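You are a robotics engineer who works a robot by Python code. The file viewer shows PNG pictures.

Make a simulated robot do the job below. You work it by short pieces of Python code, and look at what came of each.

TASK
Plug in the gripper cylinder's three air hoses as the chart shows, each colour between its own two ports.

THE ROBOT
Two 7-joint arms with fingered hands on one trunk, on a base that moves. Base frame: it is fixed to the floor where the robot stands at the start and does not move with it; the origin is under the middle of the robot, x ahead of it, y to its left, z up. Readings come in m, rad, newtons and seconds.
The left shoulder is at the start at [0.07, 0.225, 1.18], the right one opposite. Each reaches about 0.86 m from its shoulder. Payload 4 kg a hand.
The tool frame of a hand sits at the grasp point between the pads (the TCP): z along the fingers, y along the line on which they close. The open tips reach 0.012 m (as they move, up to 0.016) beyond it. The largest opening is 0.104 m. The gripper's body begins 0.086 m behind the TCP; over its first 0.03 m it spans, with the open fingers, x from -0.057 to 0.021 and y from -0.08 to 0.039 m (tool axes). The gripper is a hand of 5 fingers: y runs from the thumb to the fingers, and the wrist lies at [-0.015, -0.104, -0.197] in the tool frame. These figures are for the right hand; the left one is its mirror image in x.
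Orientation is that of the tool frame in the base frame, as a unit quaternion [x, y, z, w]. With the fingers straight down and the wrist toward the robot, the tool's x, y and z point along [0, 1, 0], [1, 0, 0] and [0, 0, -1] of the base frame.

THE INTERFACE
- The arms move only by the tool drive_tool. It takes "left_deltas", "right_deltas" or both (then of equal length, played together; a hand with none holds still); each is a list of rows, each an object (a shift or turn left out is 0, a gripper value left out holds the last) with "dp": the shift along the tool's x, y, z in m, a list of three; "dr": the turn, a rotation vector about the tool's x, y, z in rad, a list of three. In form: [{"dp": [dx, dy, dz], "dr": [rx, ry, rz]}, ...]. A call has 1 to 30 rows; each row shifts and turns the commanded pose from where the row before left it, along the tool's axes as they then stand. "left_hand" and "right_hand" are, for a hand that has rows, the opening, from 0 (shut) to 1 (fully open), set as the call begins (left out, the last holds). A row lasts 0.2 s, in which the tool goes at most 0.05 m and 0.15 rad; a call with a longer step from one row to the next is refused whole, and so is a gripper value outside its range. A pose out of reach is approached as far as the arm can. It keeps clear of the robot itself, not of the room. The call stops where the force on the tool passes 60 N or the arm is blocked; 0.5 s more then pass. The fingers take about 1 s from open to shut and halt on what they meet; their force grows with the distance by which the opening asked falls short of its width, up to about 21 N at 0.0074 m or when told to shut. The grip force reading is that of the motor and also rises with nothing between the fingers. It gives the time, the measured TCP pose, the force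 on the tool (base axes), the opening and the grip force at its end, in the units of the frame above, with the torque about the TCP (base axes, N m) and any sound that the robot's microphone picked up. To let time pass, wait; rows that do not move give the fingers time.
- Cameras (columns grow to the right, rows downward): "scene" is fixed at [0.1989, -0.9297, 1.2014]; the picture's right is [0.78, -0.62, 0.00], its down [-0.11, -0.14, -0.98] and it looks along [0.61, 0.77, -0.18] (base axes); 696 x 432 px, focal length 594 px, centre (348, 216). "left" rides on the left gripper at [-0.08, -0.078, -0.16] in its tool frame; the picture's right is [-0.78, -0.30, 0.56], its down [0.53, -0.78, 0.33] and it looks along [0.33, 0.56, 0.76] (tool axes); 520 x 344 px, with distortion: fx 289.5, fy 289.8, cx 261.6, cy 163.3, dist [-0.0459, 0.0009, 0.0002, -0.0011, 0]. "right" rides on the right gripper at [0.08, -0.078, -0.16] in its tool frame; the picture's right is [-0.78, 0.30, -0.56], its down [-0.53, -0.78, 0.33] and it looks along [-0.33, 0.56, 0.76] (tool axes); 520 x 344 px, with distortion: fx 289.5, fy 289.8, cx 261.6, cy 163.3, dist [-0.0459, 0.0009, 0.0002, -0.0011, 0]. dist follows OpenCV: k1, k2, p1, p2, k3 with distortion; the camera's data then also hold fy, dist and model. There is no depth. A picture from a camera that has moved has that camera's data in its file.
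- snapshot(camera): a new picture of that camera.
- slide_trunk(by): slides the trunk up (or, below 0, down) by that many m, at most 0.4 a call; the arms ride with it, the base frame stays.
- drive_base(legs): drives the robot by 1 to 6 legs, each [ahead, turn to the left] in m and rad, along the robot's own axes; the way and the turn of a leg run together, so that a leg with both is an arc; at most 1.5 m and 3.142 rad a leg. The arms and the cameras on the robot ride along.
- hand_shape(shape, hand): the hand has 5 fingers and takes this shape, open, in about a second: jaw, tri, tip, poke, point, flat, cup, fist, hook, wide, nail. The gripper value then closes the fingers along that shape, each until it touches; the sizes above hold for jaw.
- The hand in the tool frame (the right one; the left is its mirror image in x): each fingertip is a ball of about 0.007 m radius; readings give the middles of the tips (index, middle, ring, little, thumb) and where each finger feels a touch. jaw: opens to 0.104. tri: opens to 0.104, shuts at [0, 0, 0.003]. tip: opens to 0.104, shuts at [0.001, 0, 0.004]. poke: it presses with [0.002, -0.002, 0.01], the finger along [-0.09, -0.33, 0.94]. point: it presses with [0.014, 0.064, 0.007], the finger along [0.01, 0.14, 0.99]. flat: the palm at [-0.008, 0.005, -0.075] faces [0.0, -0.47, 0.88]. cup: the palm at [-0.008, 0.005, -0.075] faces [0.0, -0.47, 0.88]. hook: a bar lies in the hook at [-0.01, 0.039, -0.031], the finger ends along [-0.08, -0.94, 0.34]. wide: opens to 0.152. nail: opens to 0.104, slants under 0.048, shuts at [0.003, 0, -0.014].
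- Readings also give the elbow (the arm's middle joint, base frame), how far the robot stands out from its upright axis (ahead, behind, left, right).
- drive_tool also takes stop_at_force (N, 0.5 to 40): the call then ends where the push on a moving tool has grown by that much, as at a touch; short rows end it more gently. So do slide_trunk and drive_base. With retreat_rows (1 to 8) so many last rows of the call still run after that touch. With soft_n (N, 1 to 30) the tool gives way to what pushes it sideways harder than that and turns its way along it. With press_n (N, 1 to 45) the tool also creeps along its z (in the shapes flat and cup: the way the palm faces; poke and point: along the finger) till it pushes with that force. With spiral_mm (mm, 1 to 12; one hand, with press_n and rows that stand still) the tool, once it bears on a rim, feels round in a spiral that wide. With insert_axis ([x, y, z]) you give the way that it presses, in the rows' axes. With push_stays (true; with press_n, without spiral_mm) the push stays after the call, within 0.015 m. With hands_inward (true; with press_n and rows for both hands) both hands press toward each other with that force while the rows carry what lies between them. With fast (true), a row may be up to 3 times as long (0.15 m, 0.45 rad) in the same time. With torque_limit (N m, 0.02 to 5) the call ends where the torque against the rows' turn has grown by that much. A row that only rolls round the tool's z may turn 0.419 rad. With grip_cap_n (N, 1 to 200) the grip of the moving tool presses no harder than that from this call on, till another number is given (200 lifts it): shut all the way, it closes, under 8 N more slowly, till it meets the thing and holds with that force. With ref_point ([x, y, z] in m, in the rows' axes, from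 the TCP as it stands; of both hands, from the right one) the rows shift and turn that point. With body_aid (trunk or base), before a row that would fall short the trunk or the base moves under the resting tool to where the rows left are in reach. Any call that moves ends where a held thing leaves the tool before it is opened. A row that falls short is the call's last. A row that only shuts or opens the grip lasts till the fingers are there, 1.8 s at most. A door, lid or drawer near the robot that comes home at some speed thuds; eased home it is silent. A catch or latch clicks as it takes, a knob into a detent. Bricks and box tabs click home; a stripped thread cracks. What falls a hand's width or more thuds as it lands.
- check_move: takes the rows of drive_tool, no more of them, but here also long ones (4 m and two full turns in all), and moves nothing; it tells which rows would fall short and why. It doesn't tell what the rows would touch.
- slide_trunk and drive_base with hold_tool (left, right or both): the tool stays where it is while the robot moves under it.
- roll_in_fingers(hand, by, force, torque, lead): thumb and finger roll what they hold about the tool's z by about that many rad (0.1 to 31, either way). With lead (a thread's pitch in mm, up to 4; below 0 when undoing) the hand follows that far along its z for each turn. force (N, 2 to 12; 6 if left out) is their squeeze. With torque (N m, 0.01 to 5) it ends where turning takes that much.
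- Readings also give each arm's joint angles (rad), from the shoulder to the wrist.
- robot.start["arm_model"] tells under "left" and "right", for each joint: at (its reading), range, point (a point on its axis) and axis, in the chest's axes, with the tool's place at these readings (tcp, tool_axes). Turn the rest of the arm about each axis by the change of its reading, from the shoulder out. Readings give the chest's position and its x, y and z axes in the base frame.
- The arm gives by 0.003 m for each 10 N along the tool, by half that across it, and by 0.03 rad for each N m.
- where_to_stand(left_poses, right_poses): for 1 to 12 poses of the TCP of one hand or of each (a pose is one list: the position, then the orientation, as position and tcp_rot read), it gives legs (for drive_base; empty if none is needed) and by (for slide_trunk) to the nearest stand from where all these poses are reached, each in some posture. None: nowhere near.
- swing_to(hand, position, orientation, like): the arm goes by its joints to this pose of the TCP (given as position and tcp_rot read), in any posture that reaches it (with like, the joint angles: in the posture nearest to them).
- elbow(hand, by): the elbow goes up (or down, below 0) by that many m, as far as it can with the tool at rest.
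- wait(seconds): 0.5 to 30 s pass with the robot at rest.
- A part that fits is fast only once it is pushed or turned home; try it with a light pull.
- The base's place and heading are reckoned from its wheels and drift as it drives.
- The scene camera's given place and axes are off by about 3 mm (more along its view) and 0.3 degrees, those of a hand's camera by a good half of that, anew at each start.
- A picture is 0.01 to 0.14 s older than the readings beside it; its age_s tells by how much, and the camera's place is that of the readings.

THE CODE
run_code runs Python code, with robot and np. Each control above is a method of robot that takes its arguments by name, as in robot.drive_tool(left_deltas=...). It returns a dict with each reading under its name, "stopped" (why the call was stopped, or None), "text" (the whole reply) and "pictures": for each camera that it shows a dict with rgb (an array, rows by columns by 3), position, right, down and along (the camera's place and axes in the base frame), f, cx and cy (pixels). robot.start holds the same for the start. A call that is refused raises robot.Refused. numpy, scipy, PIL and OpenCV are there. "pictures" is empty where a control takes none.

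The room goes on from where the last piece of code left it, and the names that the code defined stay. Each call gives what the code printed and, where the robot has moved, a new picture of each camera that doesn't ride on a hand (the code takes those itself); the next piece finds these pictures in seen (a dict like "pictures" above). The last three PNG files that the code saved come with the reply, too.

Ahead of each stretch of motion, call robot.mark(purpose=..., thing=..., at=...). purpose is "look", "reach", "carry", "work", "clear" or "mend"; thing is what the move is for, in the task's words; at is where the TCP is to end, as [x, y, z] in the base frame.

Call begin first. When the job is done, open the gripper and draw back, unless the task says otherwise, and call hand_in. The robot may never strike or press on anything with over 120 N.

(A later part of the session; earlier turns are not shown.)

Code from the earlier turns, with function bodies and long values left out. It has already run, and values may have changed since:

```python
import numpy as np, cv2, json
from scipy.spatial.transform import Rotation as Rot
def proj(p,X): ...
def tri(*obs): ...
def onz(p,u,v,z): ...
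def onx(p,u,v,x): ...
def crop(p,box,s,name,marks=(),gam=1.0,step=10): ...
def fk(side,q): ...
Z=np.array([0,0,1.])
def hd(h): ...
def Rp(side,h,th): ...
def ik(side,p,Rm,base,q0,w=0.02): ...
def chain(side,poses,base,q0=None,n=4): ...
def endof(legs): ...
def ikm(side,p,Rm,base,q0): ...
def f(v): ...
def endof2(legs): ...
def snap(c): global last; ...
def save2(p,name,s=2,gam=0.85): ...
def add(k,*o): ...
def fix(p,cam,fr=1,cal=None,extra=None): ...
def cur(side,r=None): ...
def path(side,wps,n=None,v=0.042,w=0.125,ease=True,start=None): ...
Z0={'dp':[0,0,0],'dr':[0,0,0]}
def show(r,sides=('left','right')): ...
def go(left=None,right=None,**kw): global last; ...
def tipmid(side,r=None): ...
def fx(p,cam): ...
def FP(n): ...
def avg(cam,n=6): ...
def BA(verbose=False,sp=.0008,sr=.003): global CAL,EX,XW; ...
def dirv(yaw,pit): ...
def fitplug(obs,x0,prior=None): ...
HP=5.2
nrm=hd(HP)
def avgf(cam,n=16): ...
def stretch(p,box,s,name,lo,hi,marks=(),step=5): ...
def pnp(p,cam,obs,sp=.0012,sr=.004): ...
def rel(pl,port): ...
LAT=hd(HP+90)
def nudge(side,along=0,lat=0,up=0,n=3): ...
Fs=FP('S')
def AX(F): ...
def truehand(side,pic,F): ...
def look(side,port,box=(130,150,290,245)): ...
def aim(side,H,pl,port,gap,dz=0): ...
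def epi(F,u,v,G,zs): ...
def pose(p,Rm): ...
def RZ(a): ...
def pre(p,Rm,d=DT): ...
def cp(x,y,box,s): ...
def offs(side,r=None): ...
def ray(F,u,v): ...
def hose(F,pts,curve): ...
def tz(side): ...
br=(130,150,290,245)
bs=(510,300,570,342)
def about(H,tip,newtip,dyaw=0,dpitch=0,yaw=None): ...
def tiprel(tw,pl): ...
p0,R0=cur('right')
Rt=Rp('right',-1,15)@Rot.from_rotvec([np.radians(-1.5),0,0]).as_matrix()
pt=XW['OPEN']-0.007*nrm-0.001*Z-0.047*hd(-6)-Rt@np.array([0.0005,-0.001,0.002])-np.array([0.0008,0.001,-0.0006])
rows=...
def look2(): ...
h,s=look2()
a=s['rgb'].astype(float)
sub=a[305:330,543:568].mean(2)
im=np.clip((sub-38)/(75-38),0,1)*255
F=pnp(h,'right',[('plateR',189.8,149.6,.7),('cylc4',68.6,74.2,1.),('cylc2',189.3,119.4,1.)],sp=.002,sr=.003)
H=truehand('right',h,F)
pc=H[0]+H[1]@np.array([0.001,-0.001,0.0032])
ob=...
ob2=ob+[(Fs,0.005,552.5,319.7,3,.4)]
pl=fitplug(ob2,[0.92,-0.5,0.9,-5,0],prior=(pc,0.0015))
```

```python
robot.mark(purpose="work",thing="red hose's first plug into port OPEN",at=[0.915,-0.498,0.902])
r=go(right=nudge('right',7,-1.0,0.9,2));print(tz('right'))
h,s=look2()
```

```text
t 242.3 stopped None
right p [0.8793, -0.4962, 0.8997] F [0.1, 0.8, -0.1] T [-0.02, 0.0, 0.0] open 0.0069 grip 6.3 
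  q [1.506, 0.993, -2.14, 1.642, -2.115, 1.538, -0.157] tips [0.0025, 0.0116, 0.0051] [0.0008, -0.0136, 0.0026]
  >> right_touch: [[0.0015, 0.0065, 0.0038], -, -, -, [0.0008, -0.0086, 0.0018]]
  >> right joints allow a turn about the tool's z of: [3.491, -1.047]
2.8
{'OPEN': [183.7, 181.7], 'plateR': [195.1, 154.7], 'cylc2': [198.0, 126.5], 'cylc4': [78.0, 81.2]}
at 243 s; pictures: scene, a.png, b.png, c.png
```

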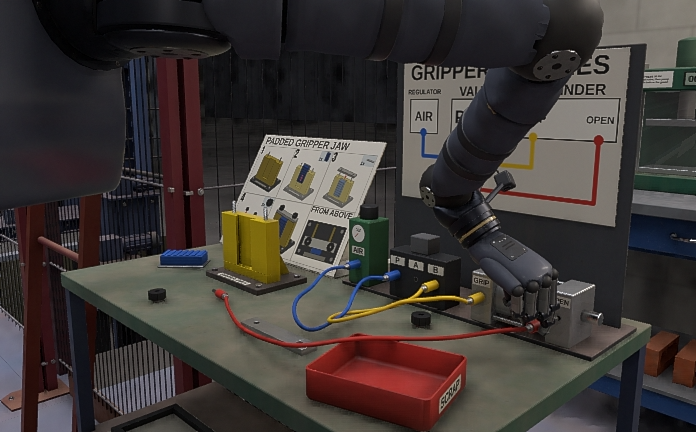

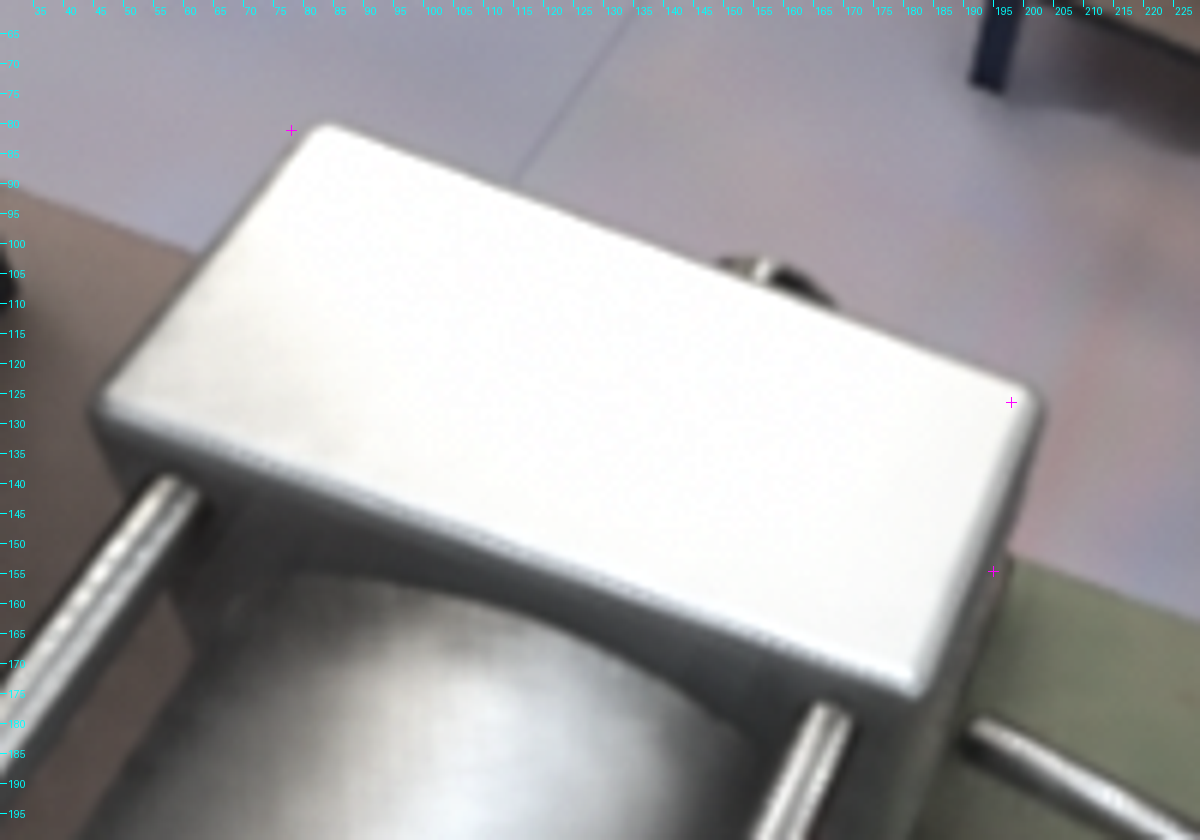

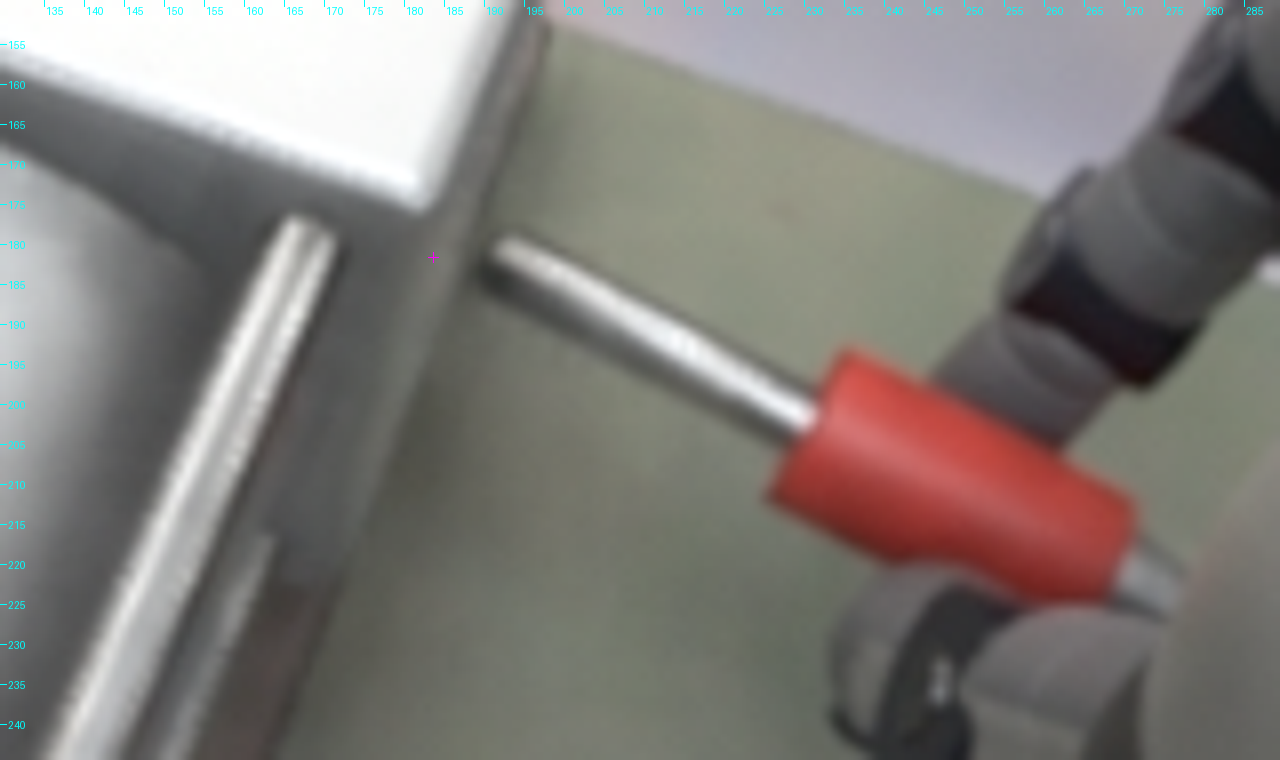

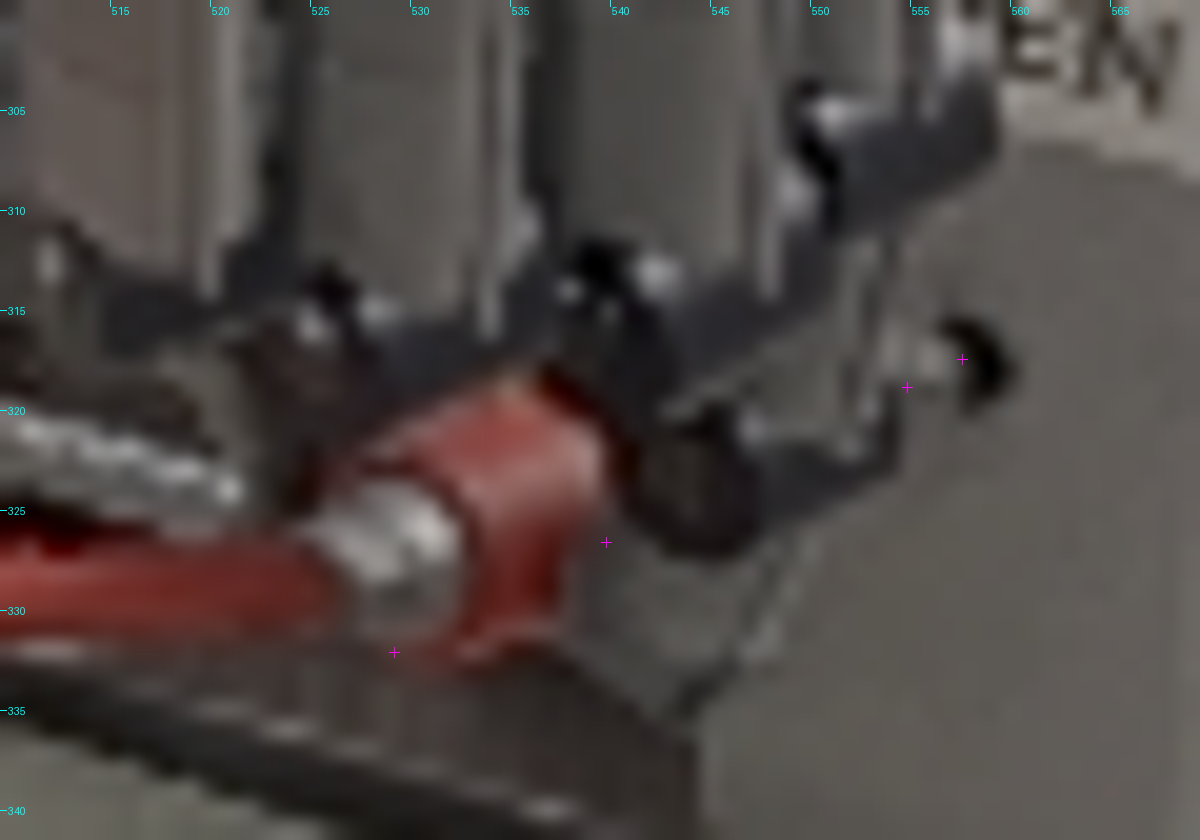

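```python
p0,R0=cur('right');tip0=p0+R0@np.array([0.001,-0.001,0.003])+0.045*hd(-4)
p1=p0+0.0065*nrm
p2,R2=about((p1,R0),tip0+0.0045*nrm,tip0+0.0105*nrm,dyaw=8)
rows=path('right',[(p1,None)],n=2,ease=False)+path('right',[(p2,R2)],start=(p1,R0),n=4,ease=False)
r=go(right=rows,stop_at_force=4.5);print(tz('right'),p2)
h,s=look2()
```

```text
t 246.6 stopped stopped in row 4 (right hand): the force on the tool changed by as much as was asked; the commanded pose now lies on the row's line, as far along as the tool got
right p [0.8856, -0.4962, 0.9005] F [-2.9, 0.0, -0.4] T [-0.03, 0.0, -0.04] open 0.0079 grip 6.4 
  q [1.506, 0.993, -2.14, 1.627, -2.122, 1.524, -0.194] tips [0.0005, 0.0107, 0.0041] [0.0004, -0.0135, 0.0029]
  >> right_touch: [[0.0013, 0.0059, 0.0014], -, -, -, [0.0001, -0.0081, 0.0013]]
  >> right joints allow a turn about the tool's z of: [3.665, -1.047]
  >> stopped in row 4 (right hand): the force on the tool changed by as much as was asked; the commanded pose now lies on the row's line, as far along as the tool got
1.35 [ 0.8918 -0.5013  0.8997]
{'OPEN': [191.8, 181.8], 'plateR': [202.3, 155.3], 'cylc2': [208.2, 127.3], 'cylc4': [91.1, 79.7]}
at 247 s; pictures: scene, a.png, b.png, c.png
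```

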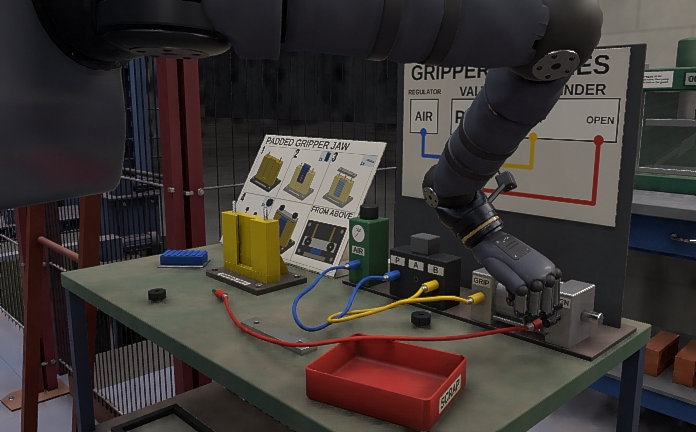

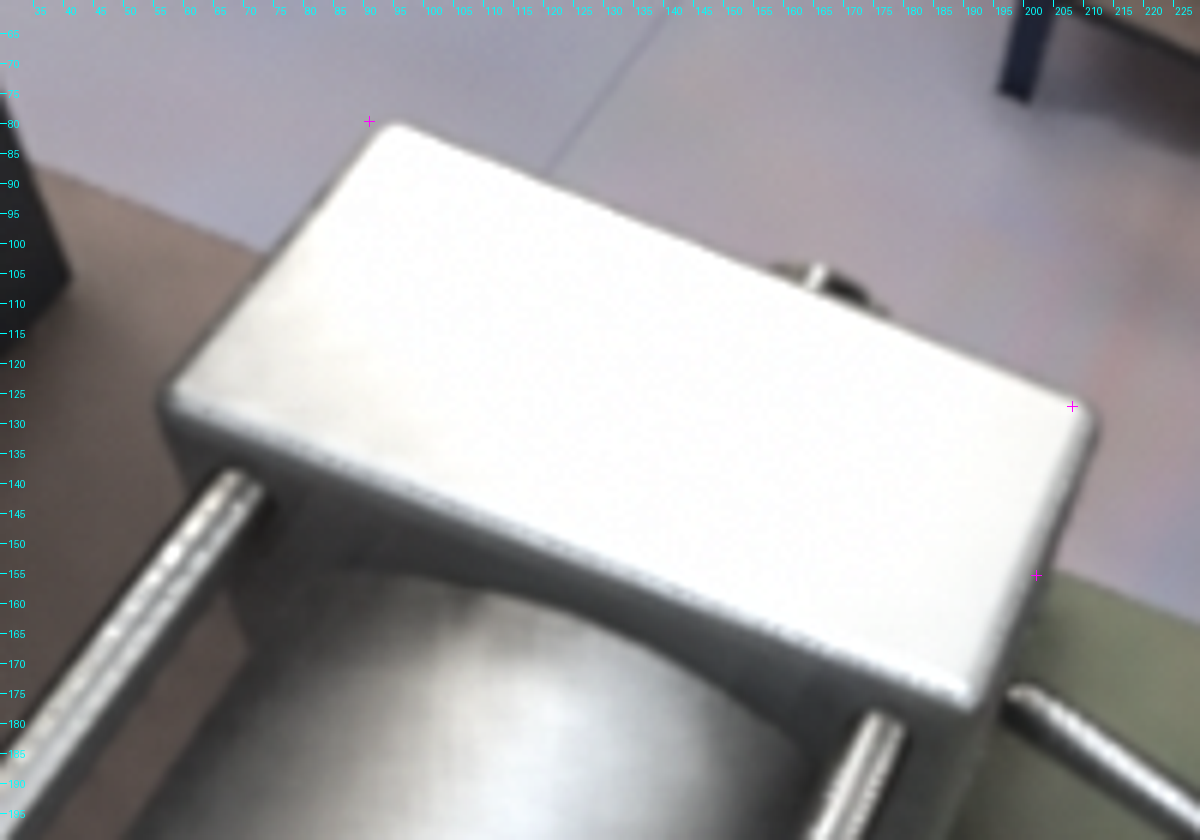

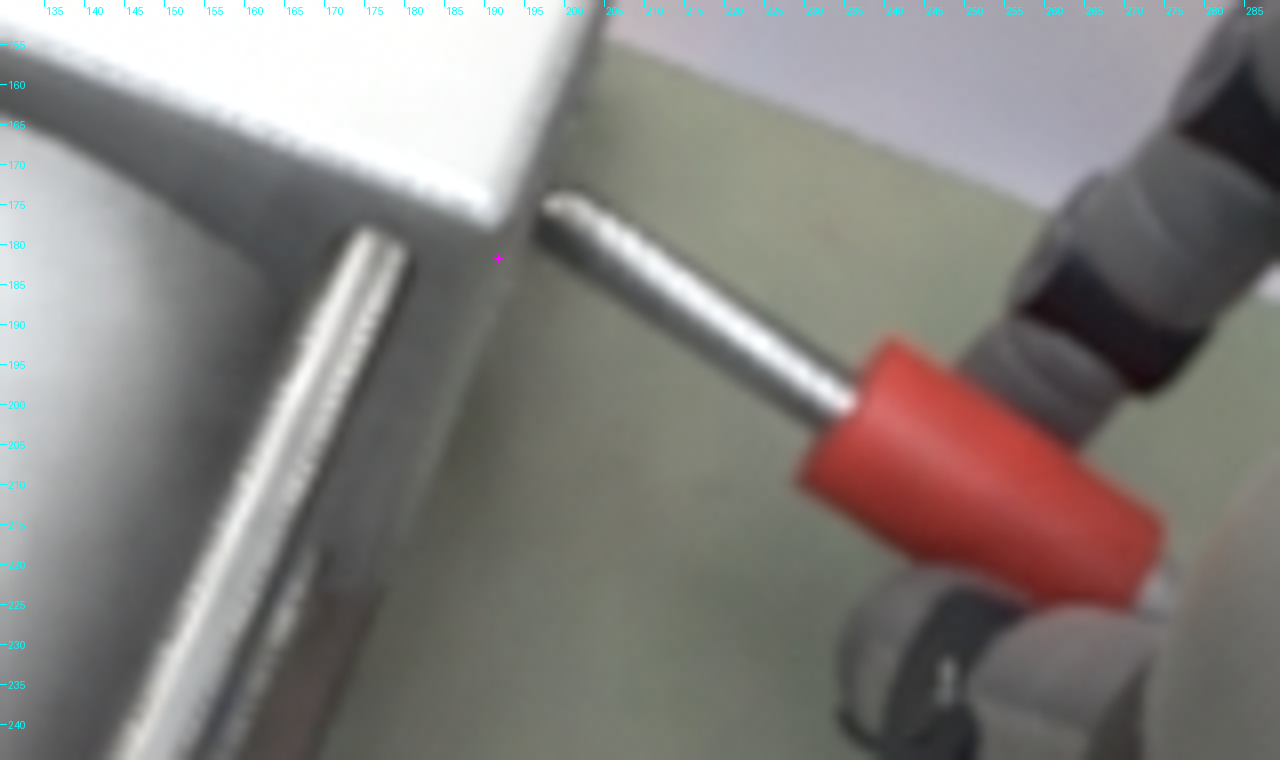

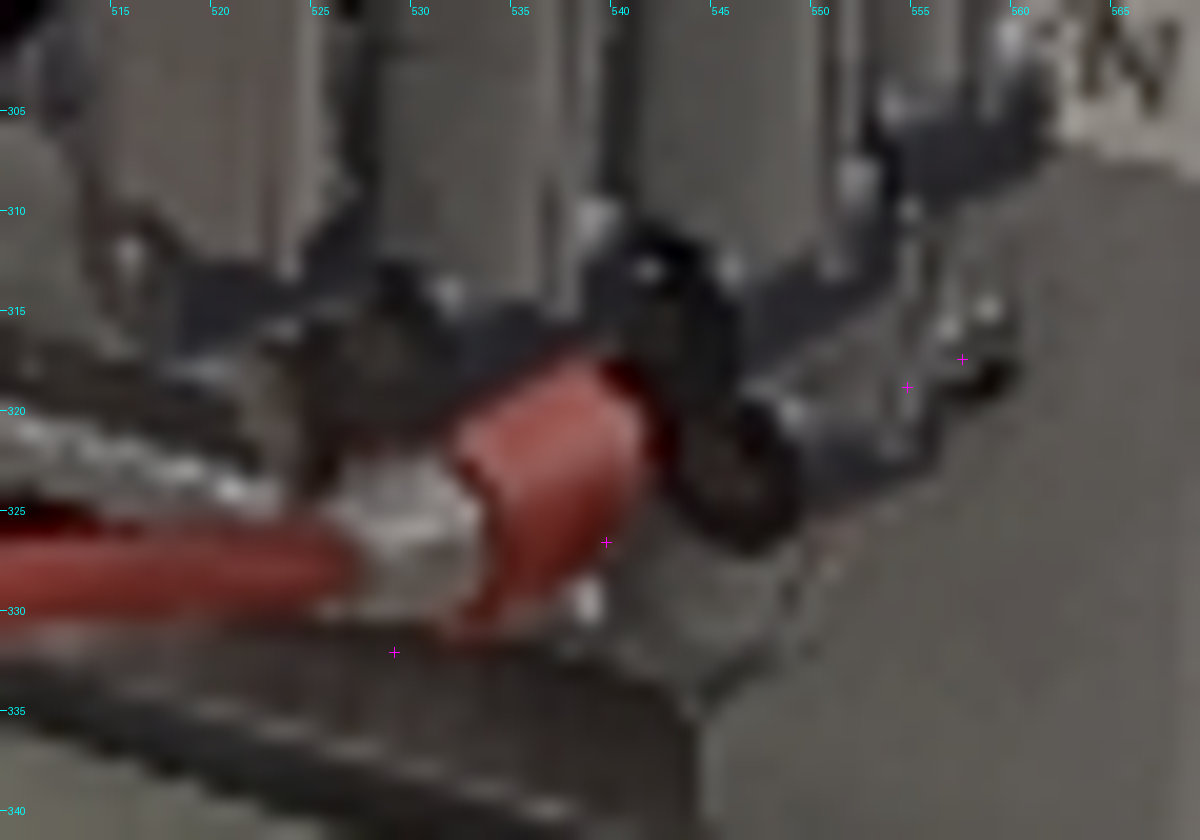

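```python
r=robot.snapshot(camera='right');print(r.get('t'),r.get('right_touch'),r.get('right_contact_force'),r.get('right_opening'),list(r.keys())[:12])
t=r.get('right_touch')
ok=True
try: ok=(t[0][2]+t[4][2])/2>-0.003
except Exception as e: ok=(t is None)
print(ok)
if ok:
    robot.mark(purpose="mend",thing="red hose's first plug into port OPEN",at=[0.892,-0.494,0.896])
    rows=nudge('right',-3.5,0,0,1)+nudge('right',0,2.0,-4.4,1)+nudge('right',9,0,-0.6,2)
    r=go(right=rows);print(tz('right'))
h,s=look2()
```

```text
None None None None ['stopped', 'text', 'taken', 'pictures']
True
t 247.7 stopped None
right p [0.8909, -0.4935, 0.895] F [-2.2, -0.9, -0.3] T [0.01, 0.02, -0.01] open 0.0079 grip 6.2 
  q [1.494, 0.979, -2.135, 1.602, -2.124, 1.504, -0.201] tips [0.0005, 0.0107, 0.0041] [0.0004, -0.0135, 0.0029]
  >> right_touch: [[0.0019, 0.0066, 0.0024], -, -, -, [0.0006, -0.0082, 0.0012]]
  >> right joints allow a turn about the tool's z of: [3.665, -1.047]
1.8
{'OPEN': [204.9, 181.9], 'plateR': [212.8, 155.1], 'cylc2': [223.0, 127.3], 'cylc4': [105.9, 78.8]}
at 248 s; pictures: scene, a.png, b.png, c.png
```

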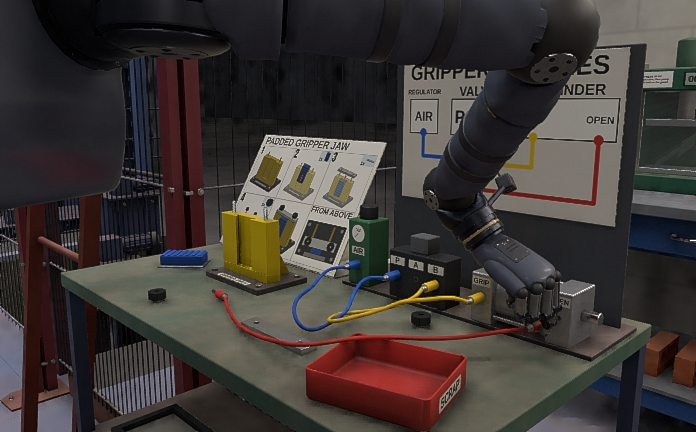

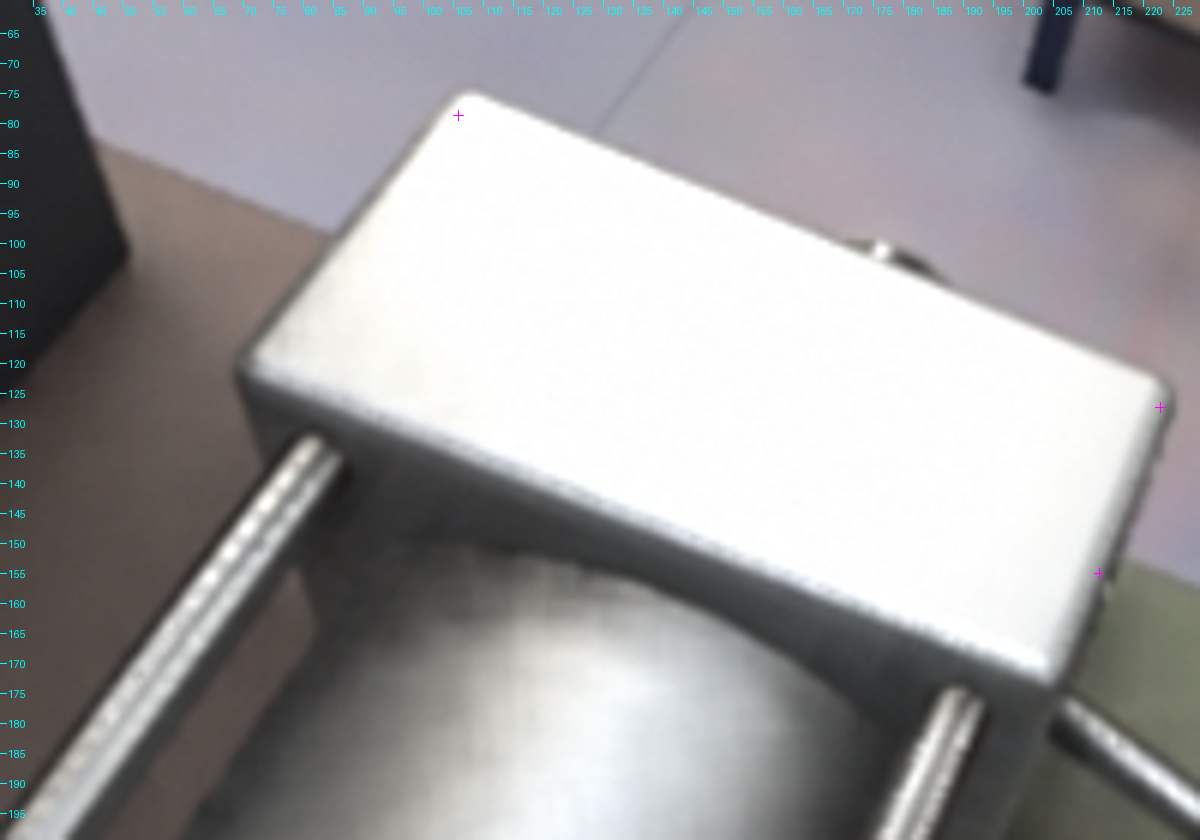

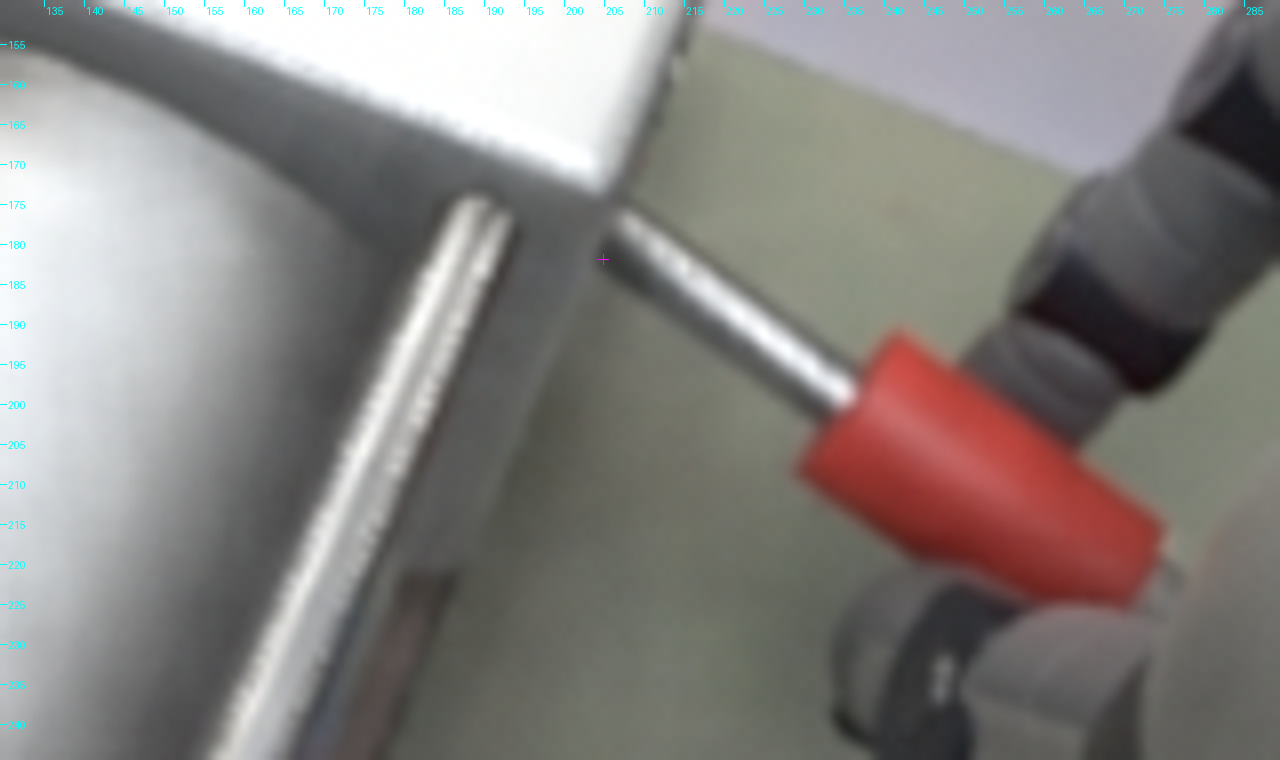

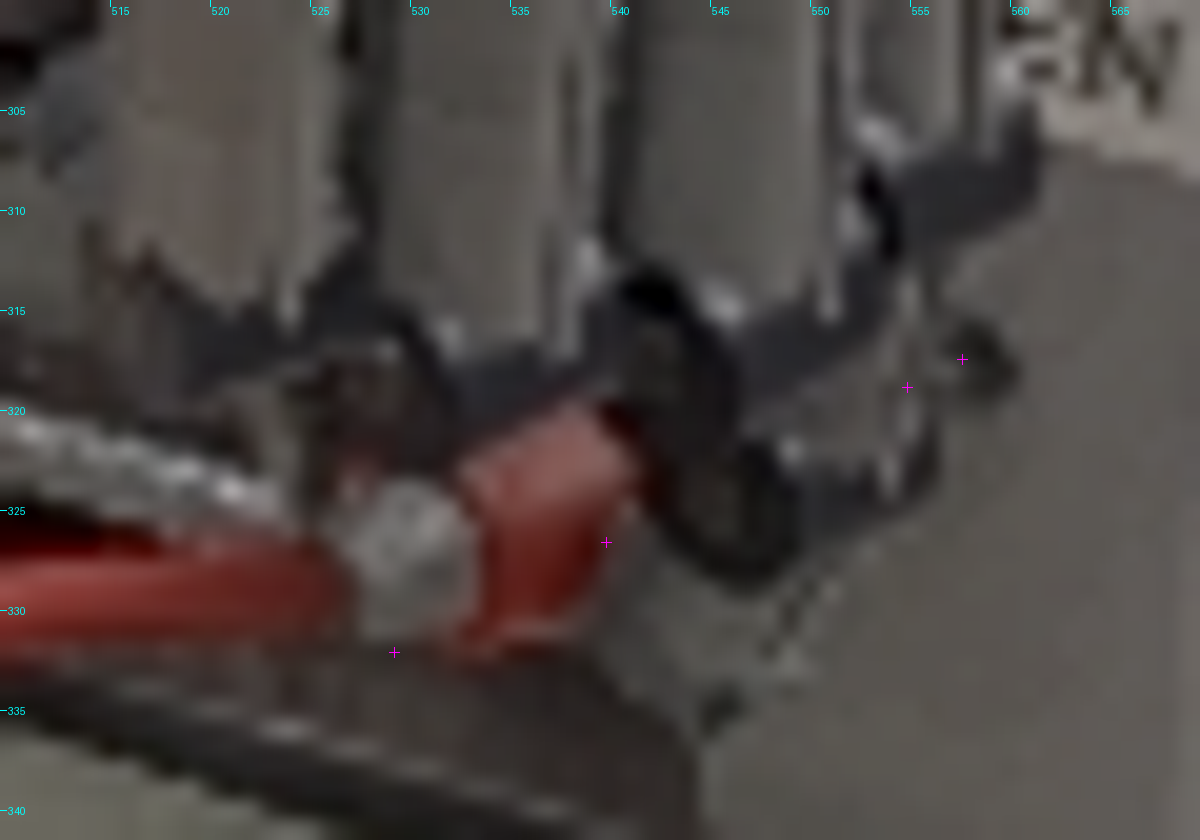

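```python
p0,R0=cur('right')
Q=Rot.from_rotvec(np.radians(9)*Z).as_matrix()
p1=p0+0.006*nrm-0.008*LAT+0.002*Z
rows=path('right',[(p1,Q@R0)],n=3,ease=False)+path('right',[(p1+0.005*nrm,None)],start=(p1,Q@R0),n=2,ease=False)
robot.mark(purpose="work",thing="red hose's first plug into port OPEN",at=[0.915,-0.499,0.901])
r=go(right=rows);print(tz('right'))
h,s=look2()
```

```text
t 249.1 stopped None
right p [0.901, -0.5012, 0.8969] F [-6.0, -1.5, -2.3] T [0.02, 0.01, -0.05] open 0.0077 grip 6.0 
  q [1.511, 1.025, -2.162, 1.634, -2.222, 1.431, -0.318] tips [0.0011, 0.009, 0.0045] [-0.0009, -0.0106, 0.0027]
  >> right_touch: [[0.0021, 0.0057, 0.0005], -, -, -, [-0.0014, -0.0068, -0.0023]]
  >> right joints allow a turn about the tool's z of: [3.84, -0.873]
-0.9
{'OPEN': [215.9, 188.5], 'plateR': [228.8, 163.8], 'cylc2': [240.0, 136.2], 'cylc4': [134.4, 76.6]}
at 249 s; pictures: scene, a.png, b.png, c.png
```

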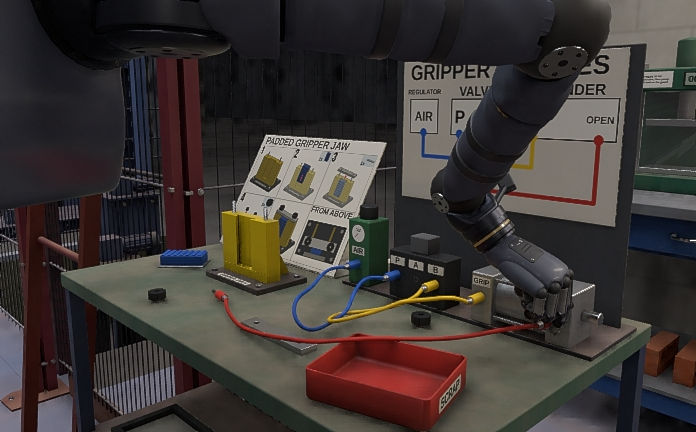

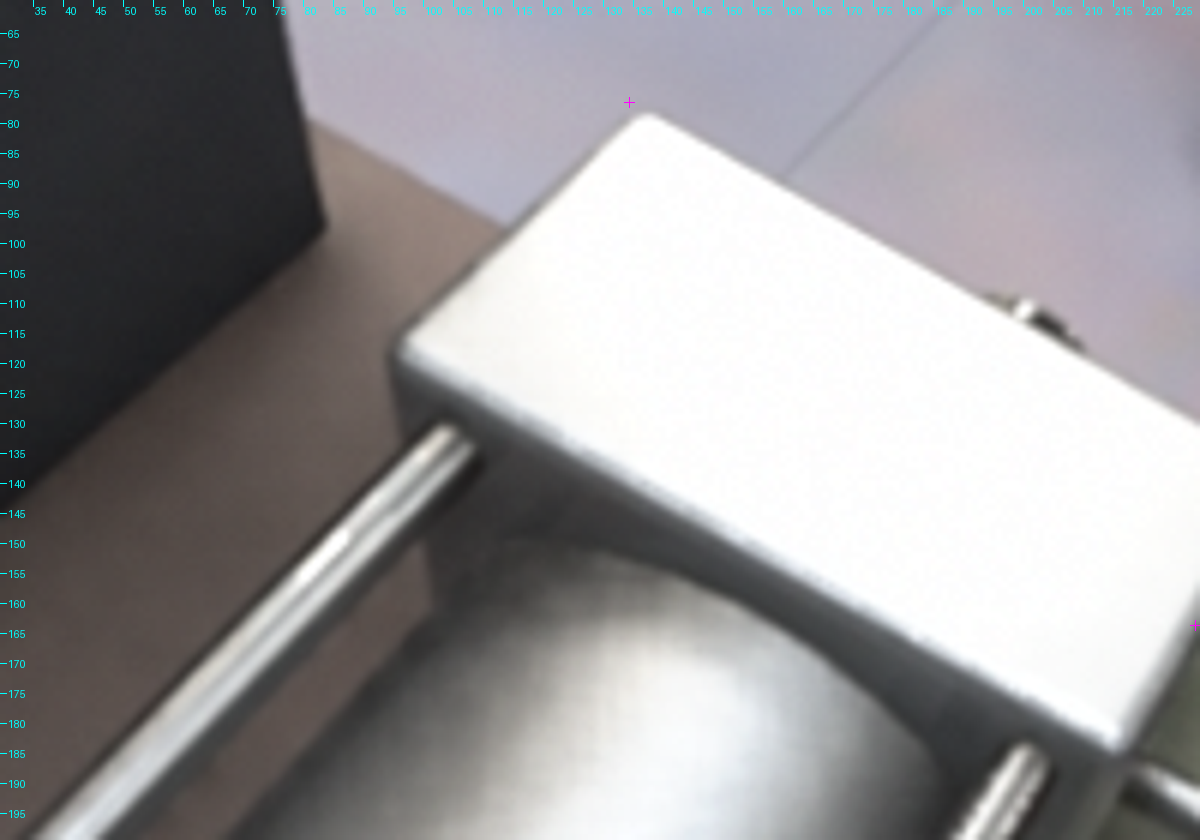

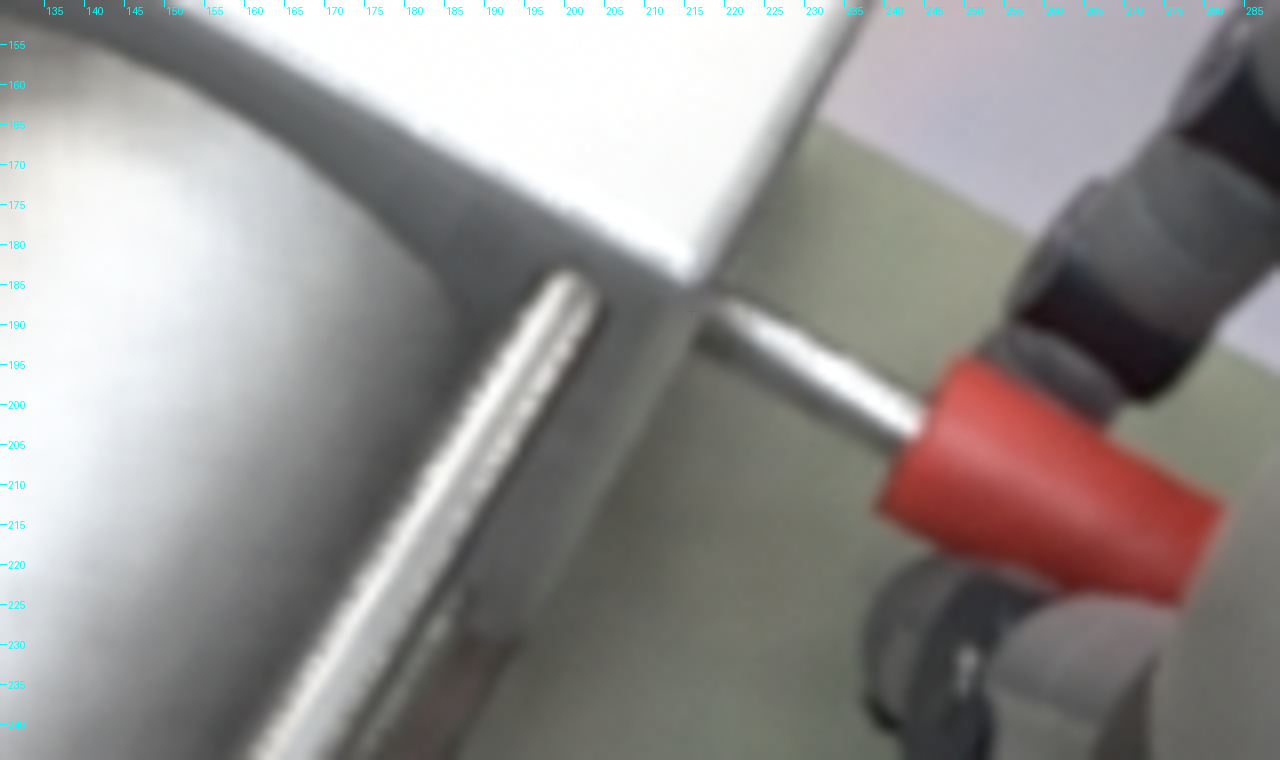

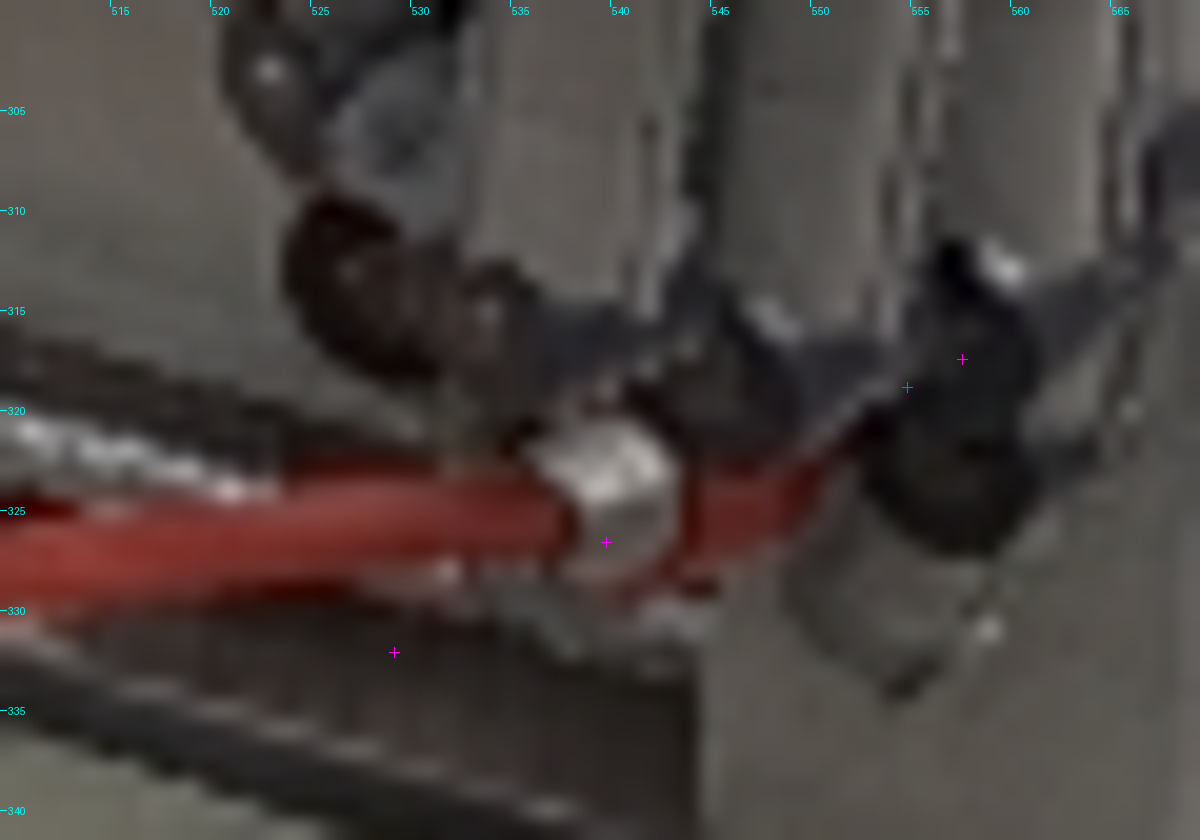

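```python
r=go(right=nudge('right',-4,0,0,1)+[Z0],right_hand=0.19)
Rt=Rp('right',HP,16)@Rot.from_rotvec([np.radians(-1.5),0,0]).as_matrix()
pt=XW['OPEN']-0.0385*nrm-Rt@np.array([0.0005,-0.0008,0.0036])-np.array([0.0008,0.001,-0.0004])
r=go(right=path('right',[(pt,Rt)],n=3,ease=False));print(pt)
h,s=look2()
```

```text
t 250.0 stopped None
right p [0.8994, -0.5002, 0.8975] F [0.1, 0.0, 0.0] T [-0.04, 0.02, 0.01] open 0.0149 grip 0.1 
  q [1.515, 1.031, -2.162, 1.648, -2.229, 1.436, -0.311] tips [0.0005, 0.0133, 0.0038] [-0.0009, -0.0159, 0.0031]
  >> right joints allow a turn about the tool's z of: [3.84, -0.873]
t 251.1 stopped None
right p [0.8888, -0.5024, 0.9056] F [0.0, 0.0, 0.2] T [0.02, 0.01, 0.0] open 0.0207 grip 0.1 
  q [1.52, 1.045, -2.147, 1.682, -2.204, 1.492, -0.237] tips [0.0001, 0.0164, 0.0039] [0.0, -0.0182, 0.0031]
  >> right joints allow a turn about the tool's z of: [3.665, -0.873]
[ 0.8886 -0.5025  0.9039]
{'OPEN': [194.0, 191.9], 'plateR': [209.1, 165.0], 'cylc2': [211.6, 140.1], 'cylc4': [102.5, 88.9]}
at 251 s; pictures: scene, a.png, b.png, c.png
```

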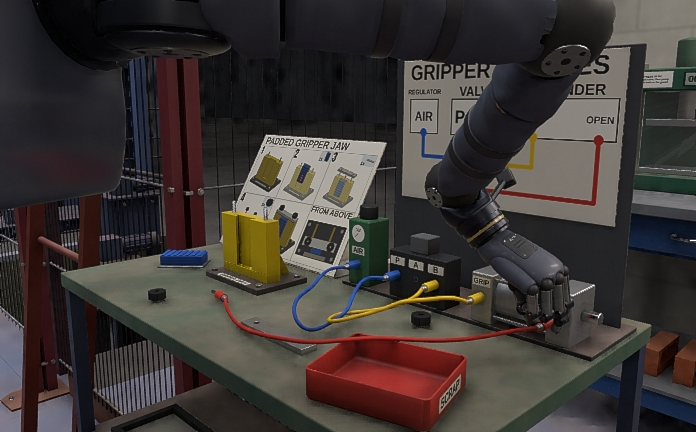

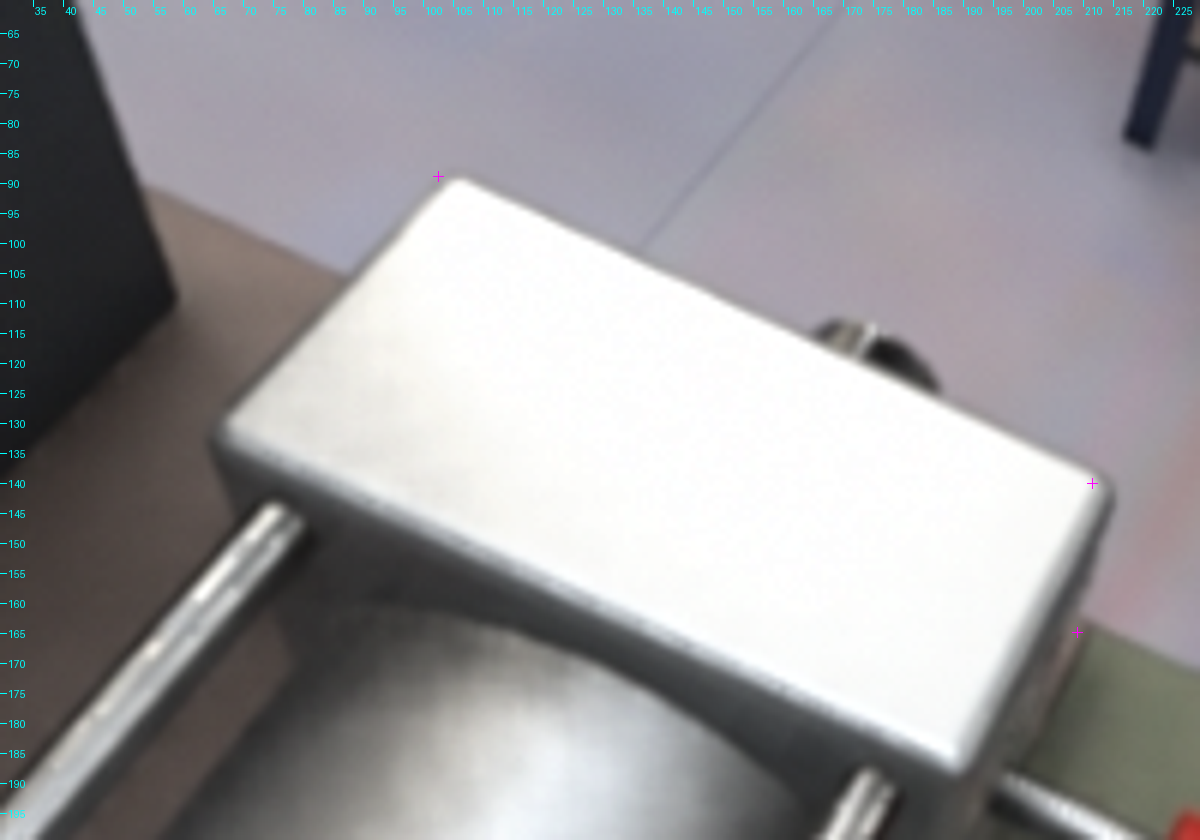

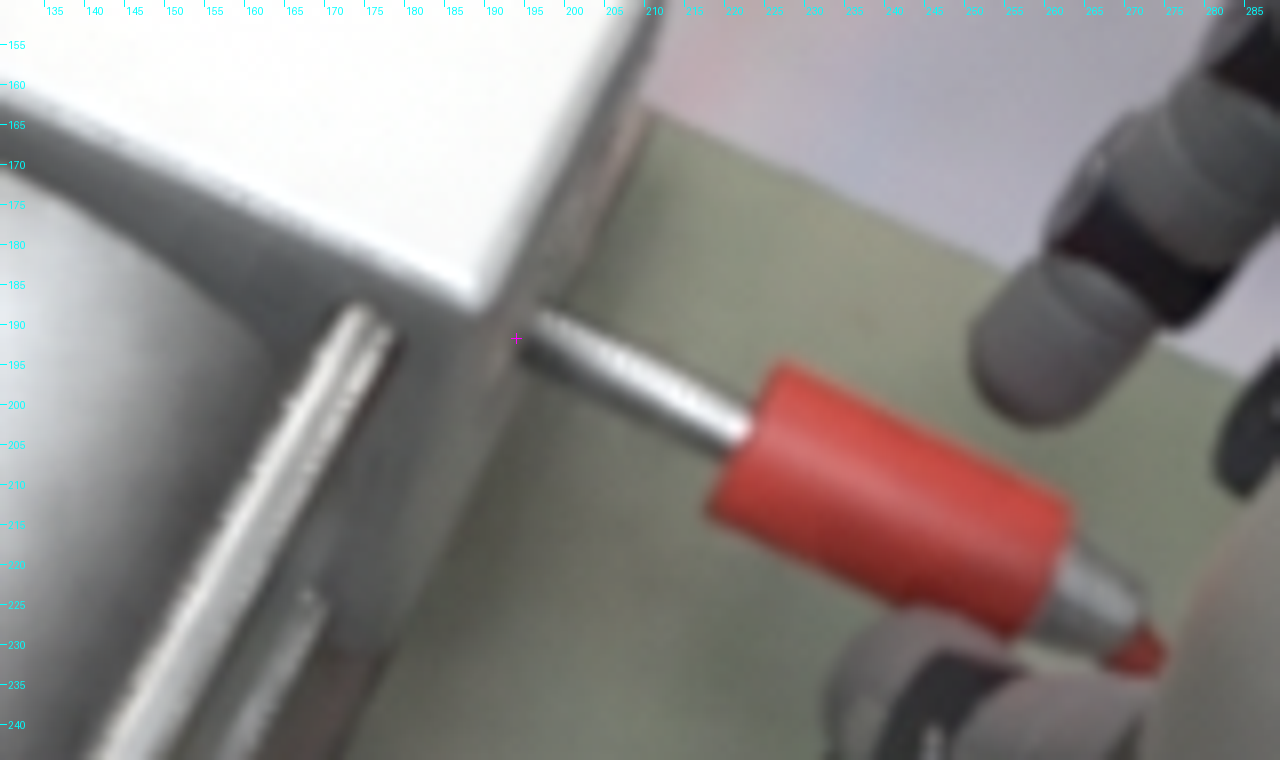

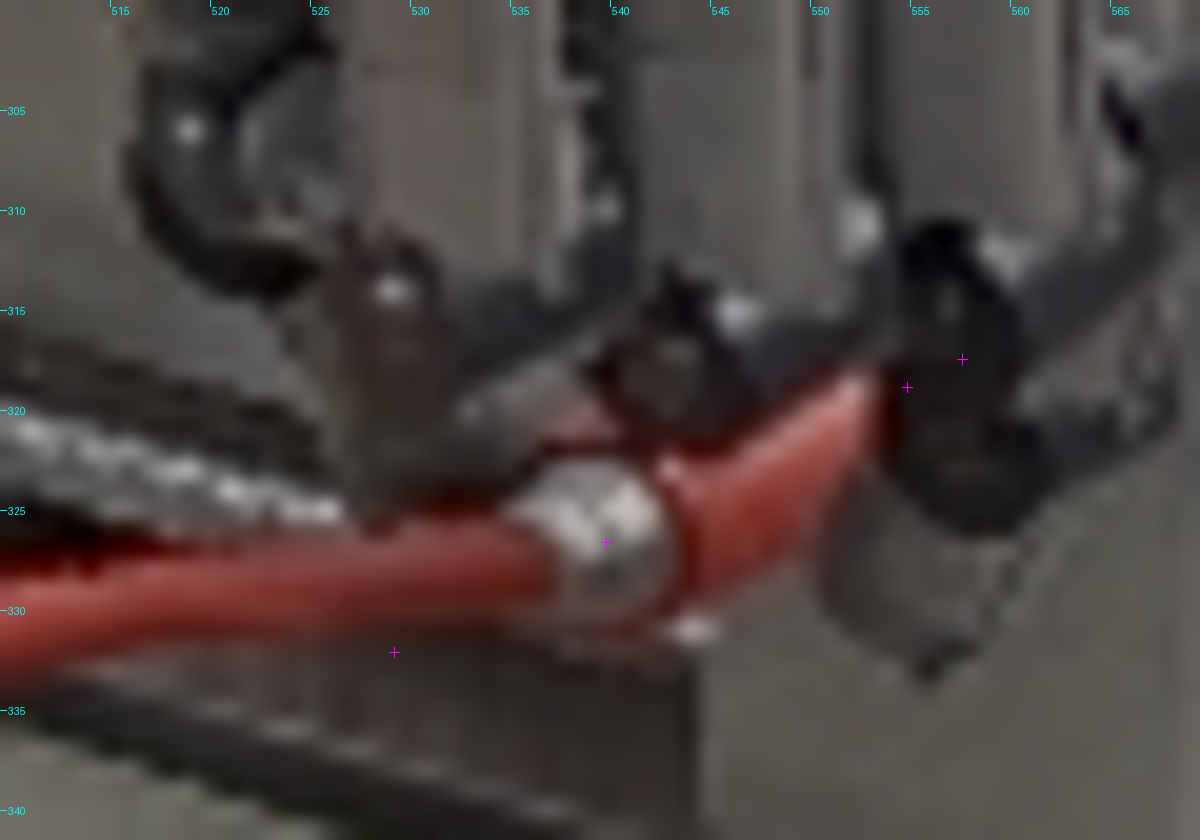

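```python
r=go(right=nudge('right',1.5,0.3,-2.6,1)+[Z0]*2,right_hand=0.0,grip_cap_n=200);print(tz('right'))
if 1.5<tz('right')<4.7:
    r=go(right=nudge('right',33,0,0,8),stop_at_force=26);print(tz('right'))
h,s=look2()
```

```text
t 252.1 stopped None
right p [0.8894, -0.5022, 0.9032] F [-0.5, 0.2, 0.9] T [0.03, -0.03, -0.02] open 0.0141 grip 21.4 
  q [1.513, 1.038, -2.147, 1.672, -2.203, 1.487, -0.237] tips [0.0008, 0.01, 0.0029] [0.0005, -0.0127, 0.0017]
  >> left_mean force: [-0.1, 0.14, -0.01]
  >> right_mean force: [-0.24, -0.44, 0.14]
  >> right_touch: [[0.0007, 0.006, 0.0025], -, -, -, [-0.0004, -0.0092, 0.0034]]
  >> right joints allow a turn about the tool's z of: [3.665, -0.873]
2.9499999999999997
t 254.1 stopped None
right p [0.914, -0.5016, 0.9028] F [-14.6, -2.1, 0.7] T [0.01, 0.04, -0.12] open 0.0118 grip 20.7 
  q [1.499, 0.99, -2.128, 1.546, -2.164, 1.456, -0.312] tips [0.0005, 0.0112, 0.0034] [-0.0048, -0.0118, 0.0025]
  >> right_touch: [[0.0011, 0.0071, 0.0038], -, -, -, [-0.0037, -0.0087, 0.0021]]
  >> right joints allow a turn about the tool's z of: [3.84, -1.047]
  >> heard: snap
2.9499999999999997
{'OPEN': [230.3, 209.0], 'plateR': [235.5, 178.0], 'cylc2': [252.5, 159.5], 'cylc4': [144.3, 108.8]}
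at 254 s; pictures: scene, a.png, b.png, c.png
```

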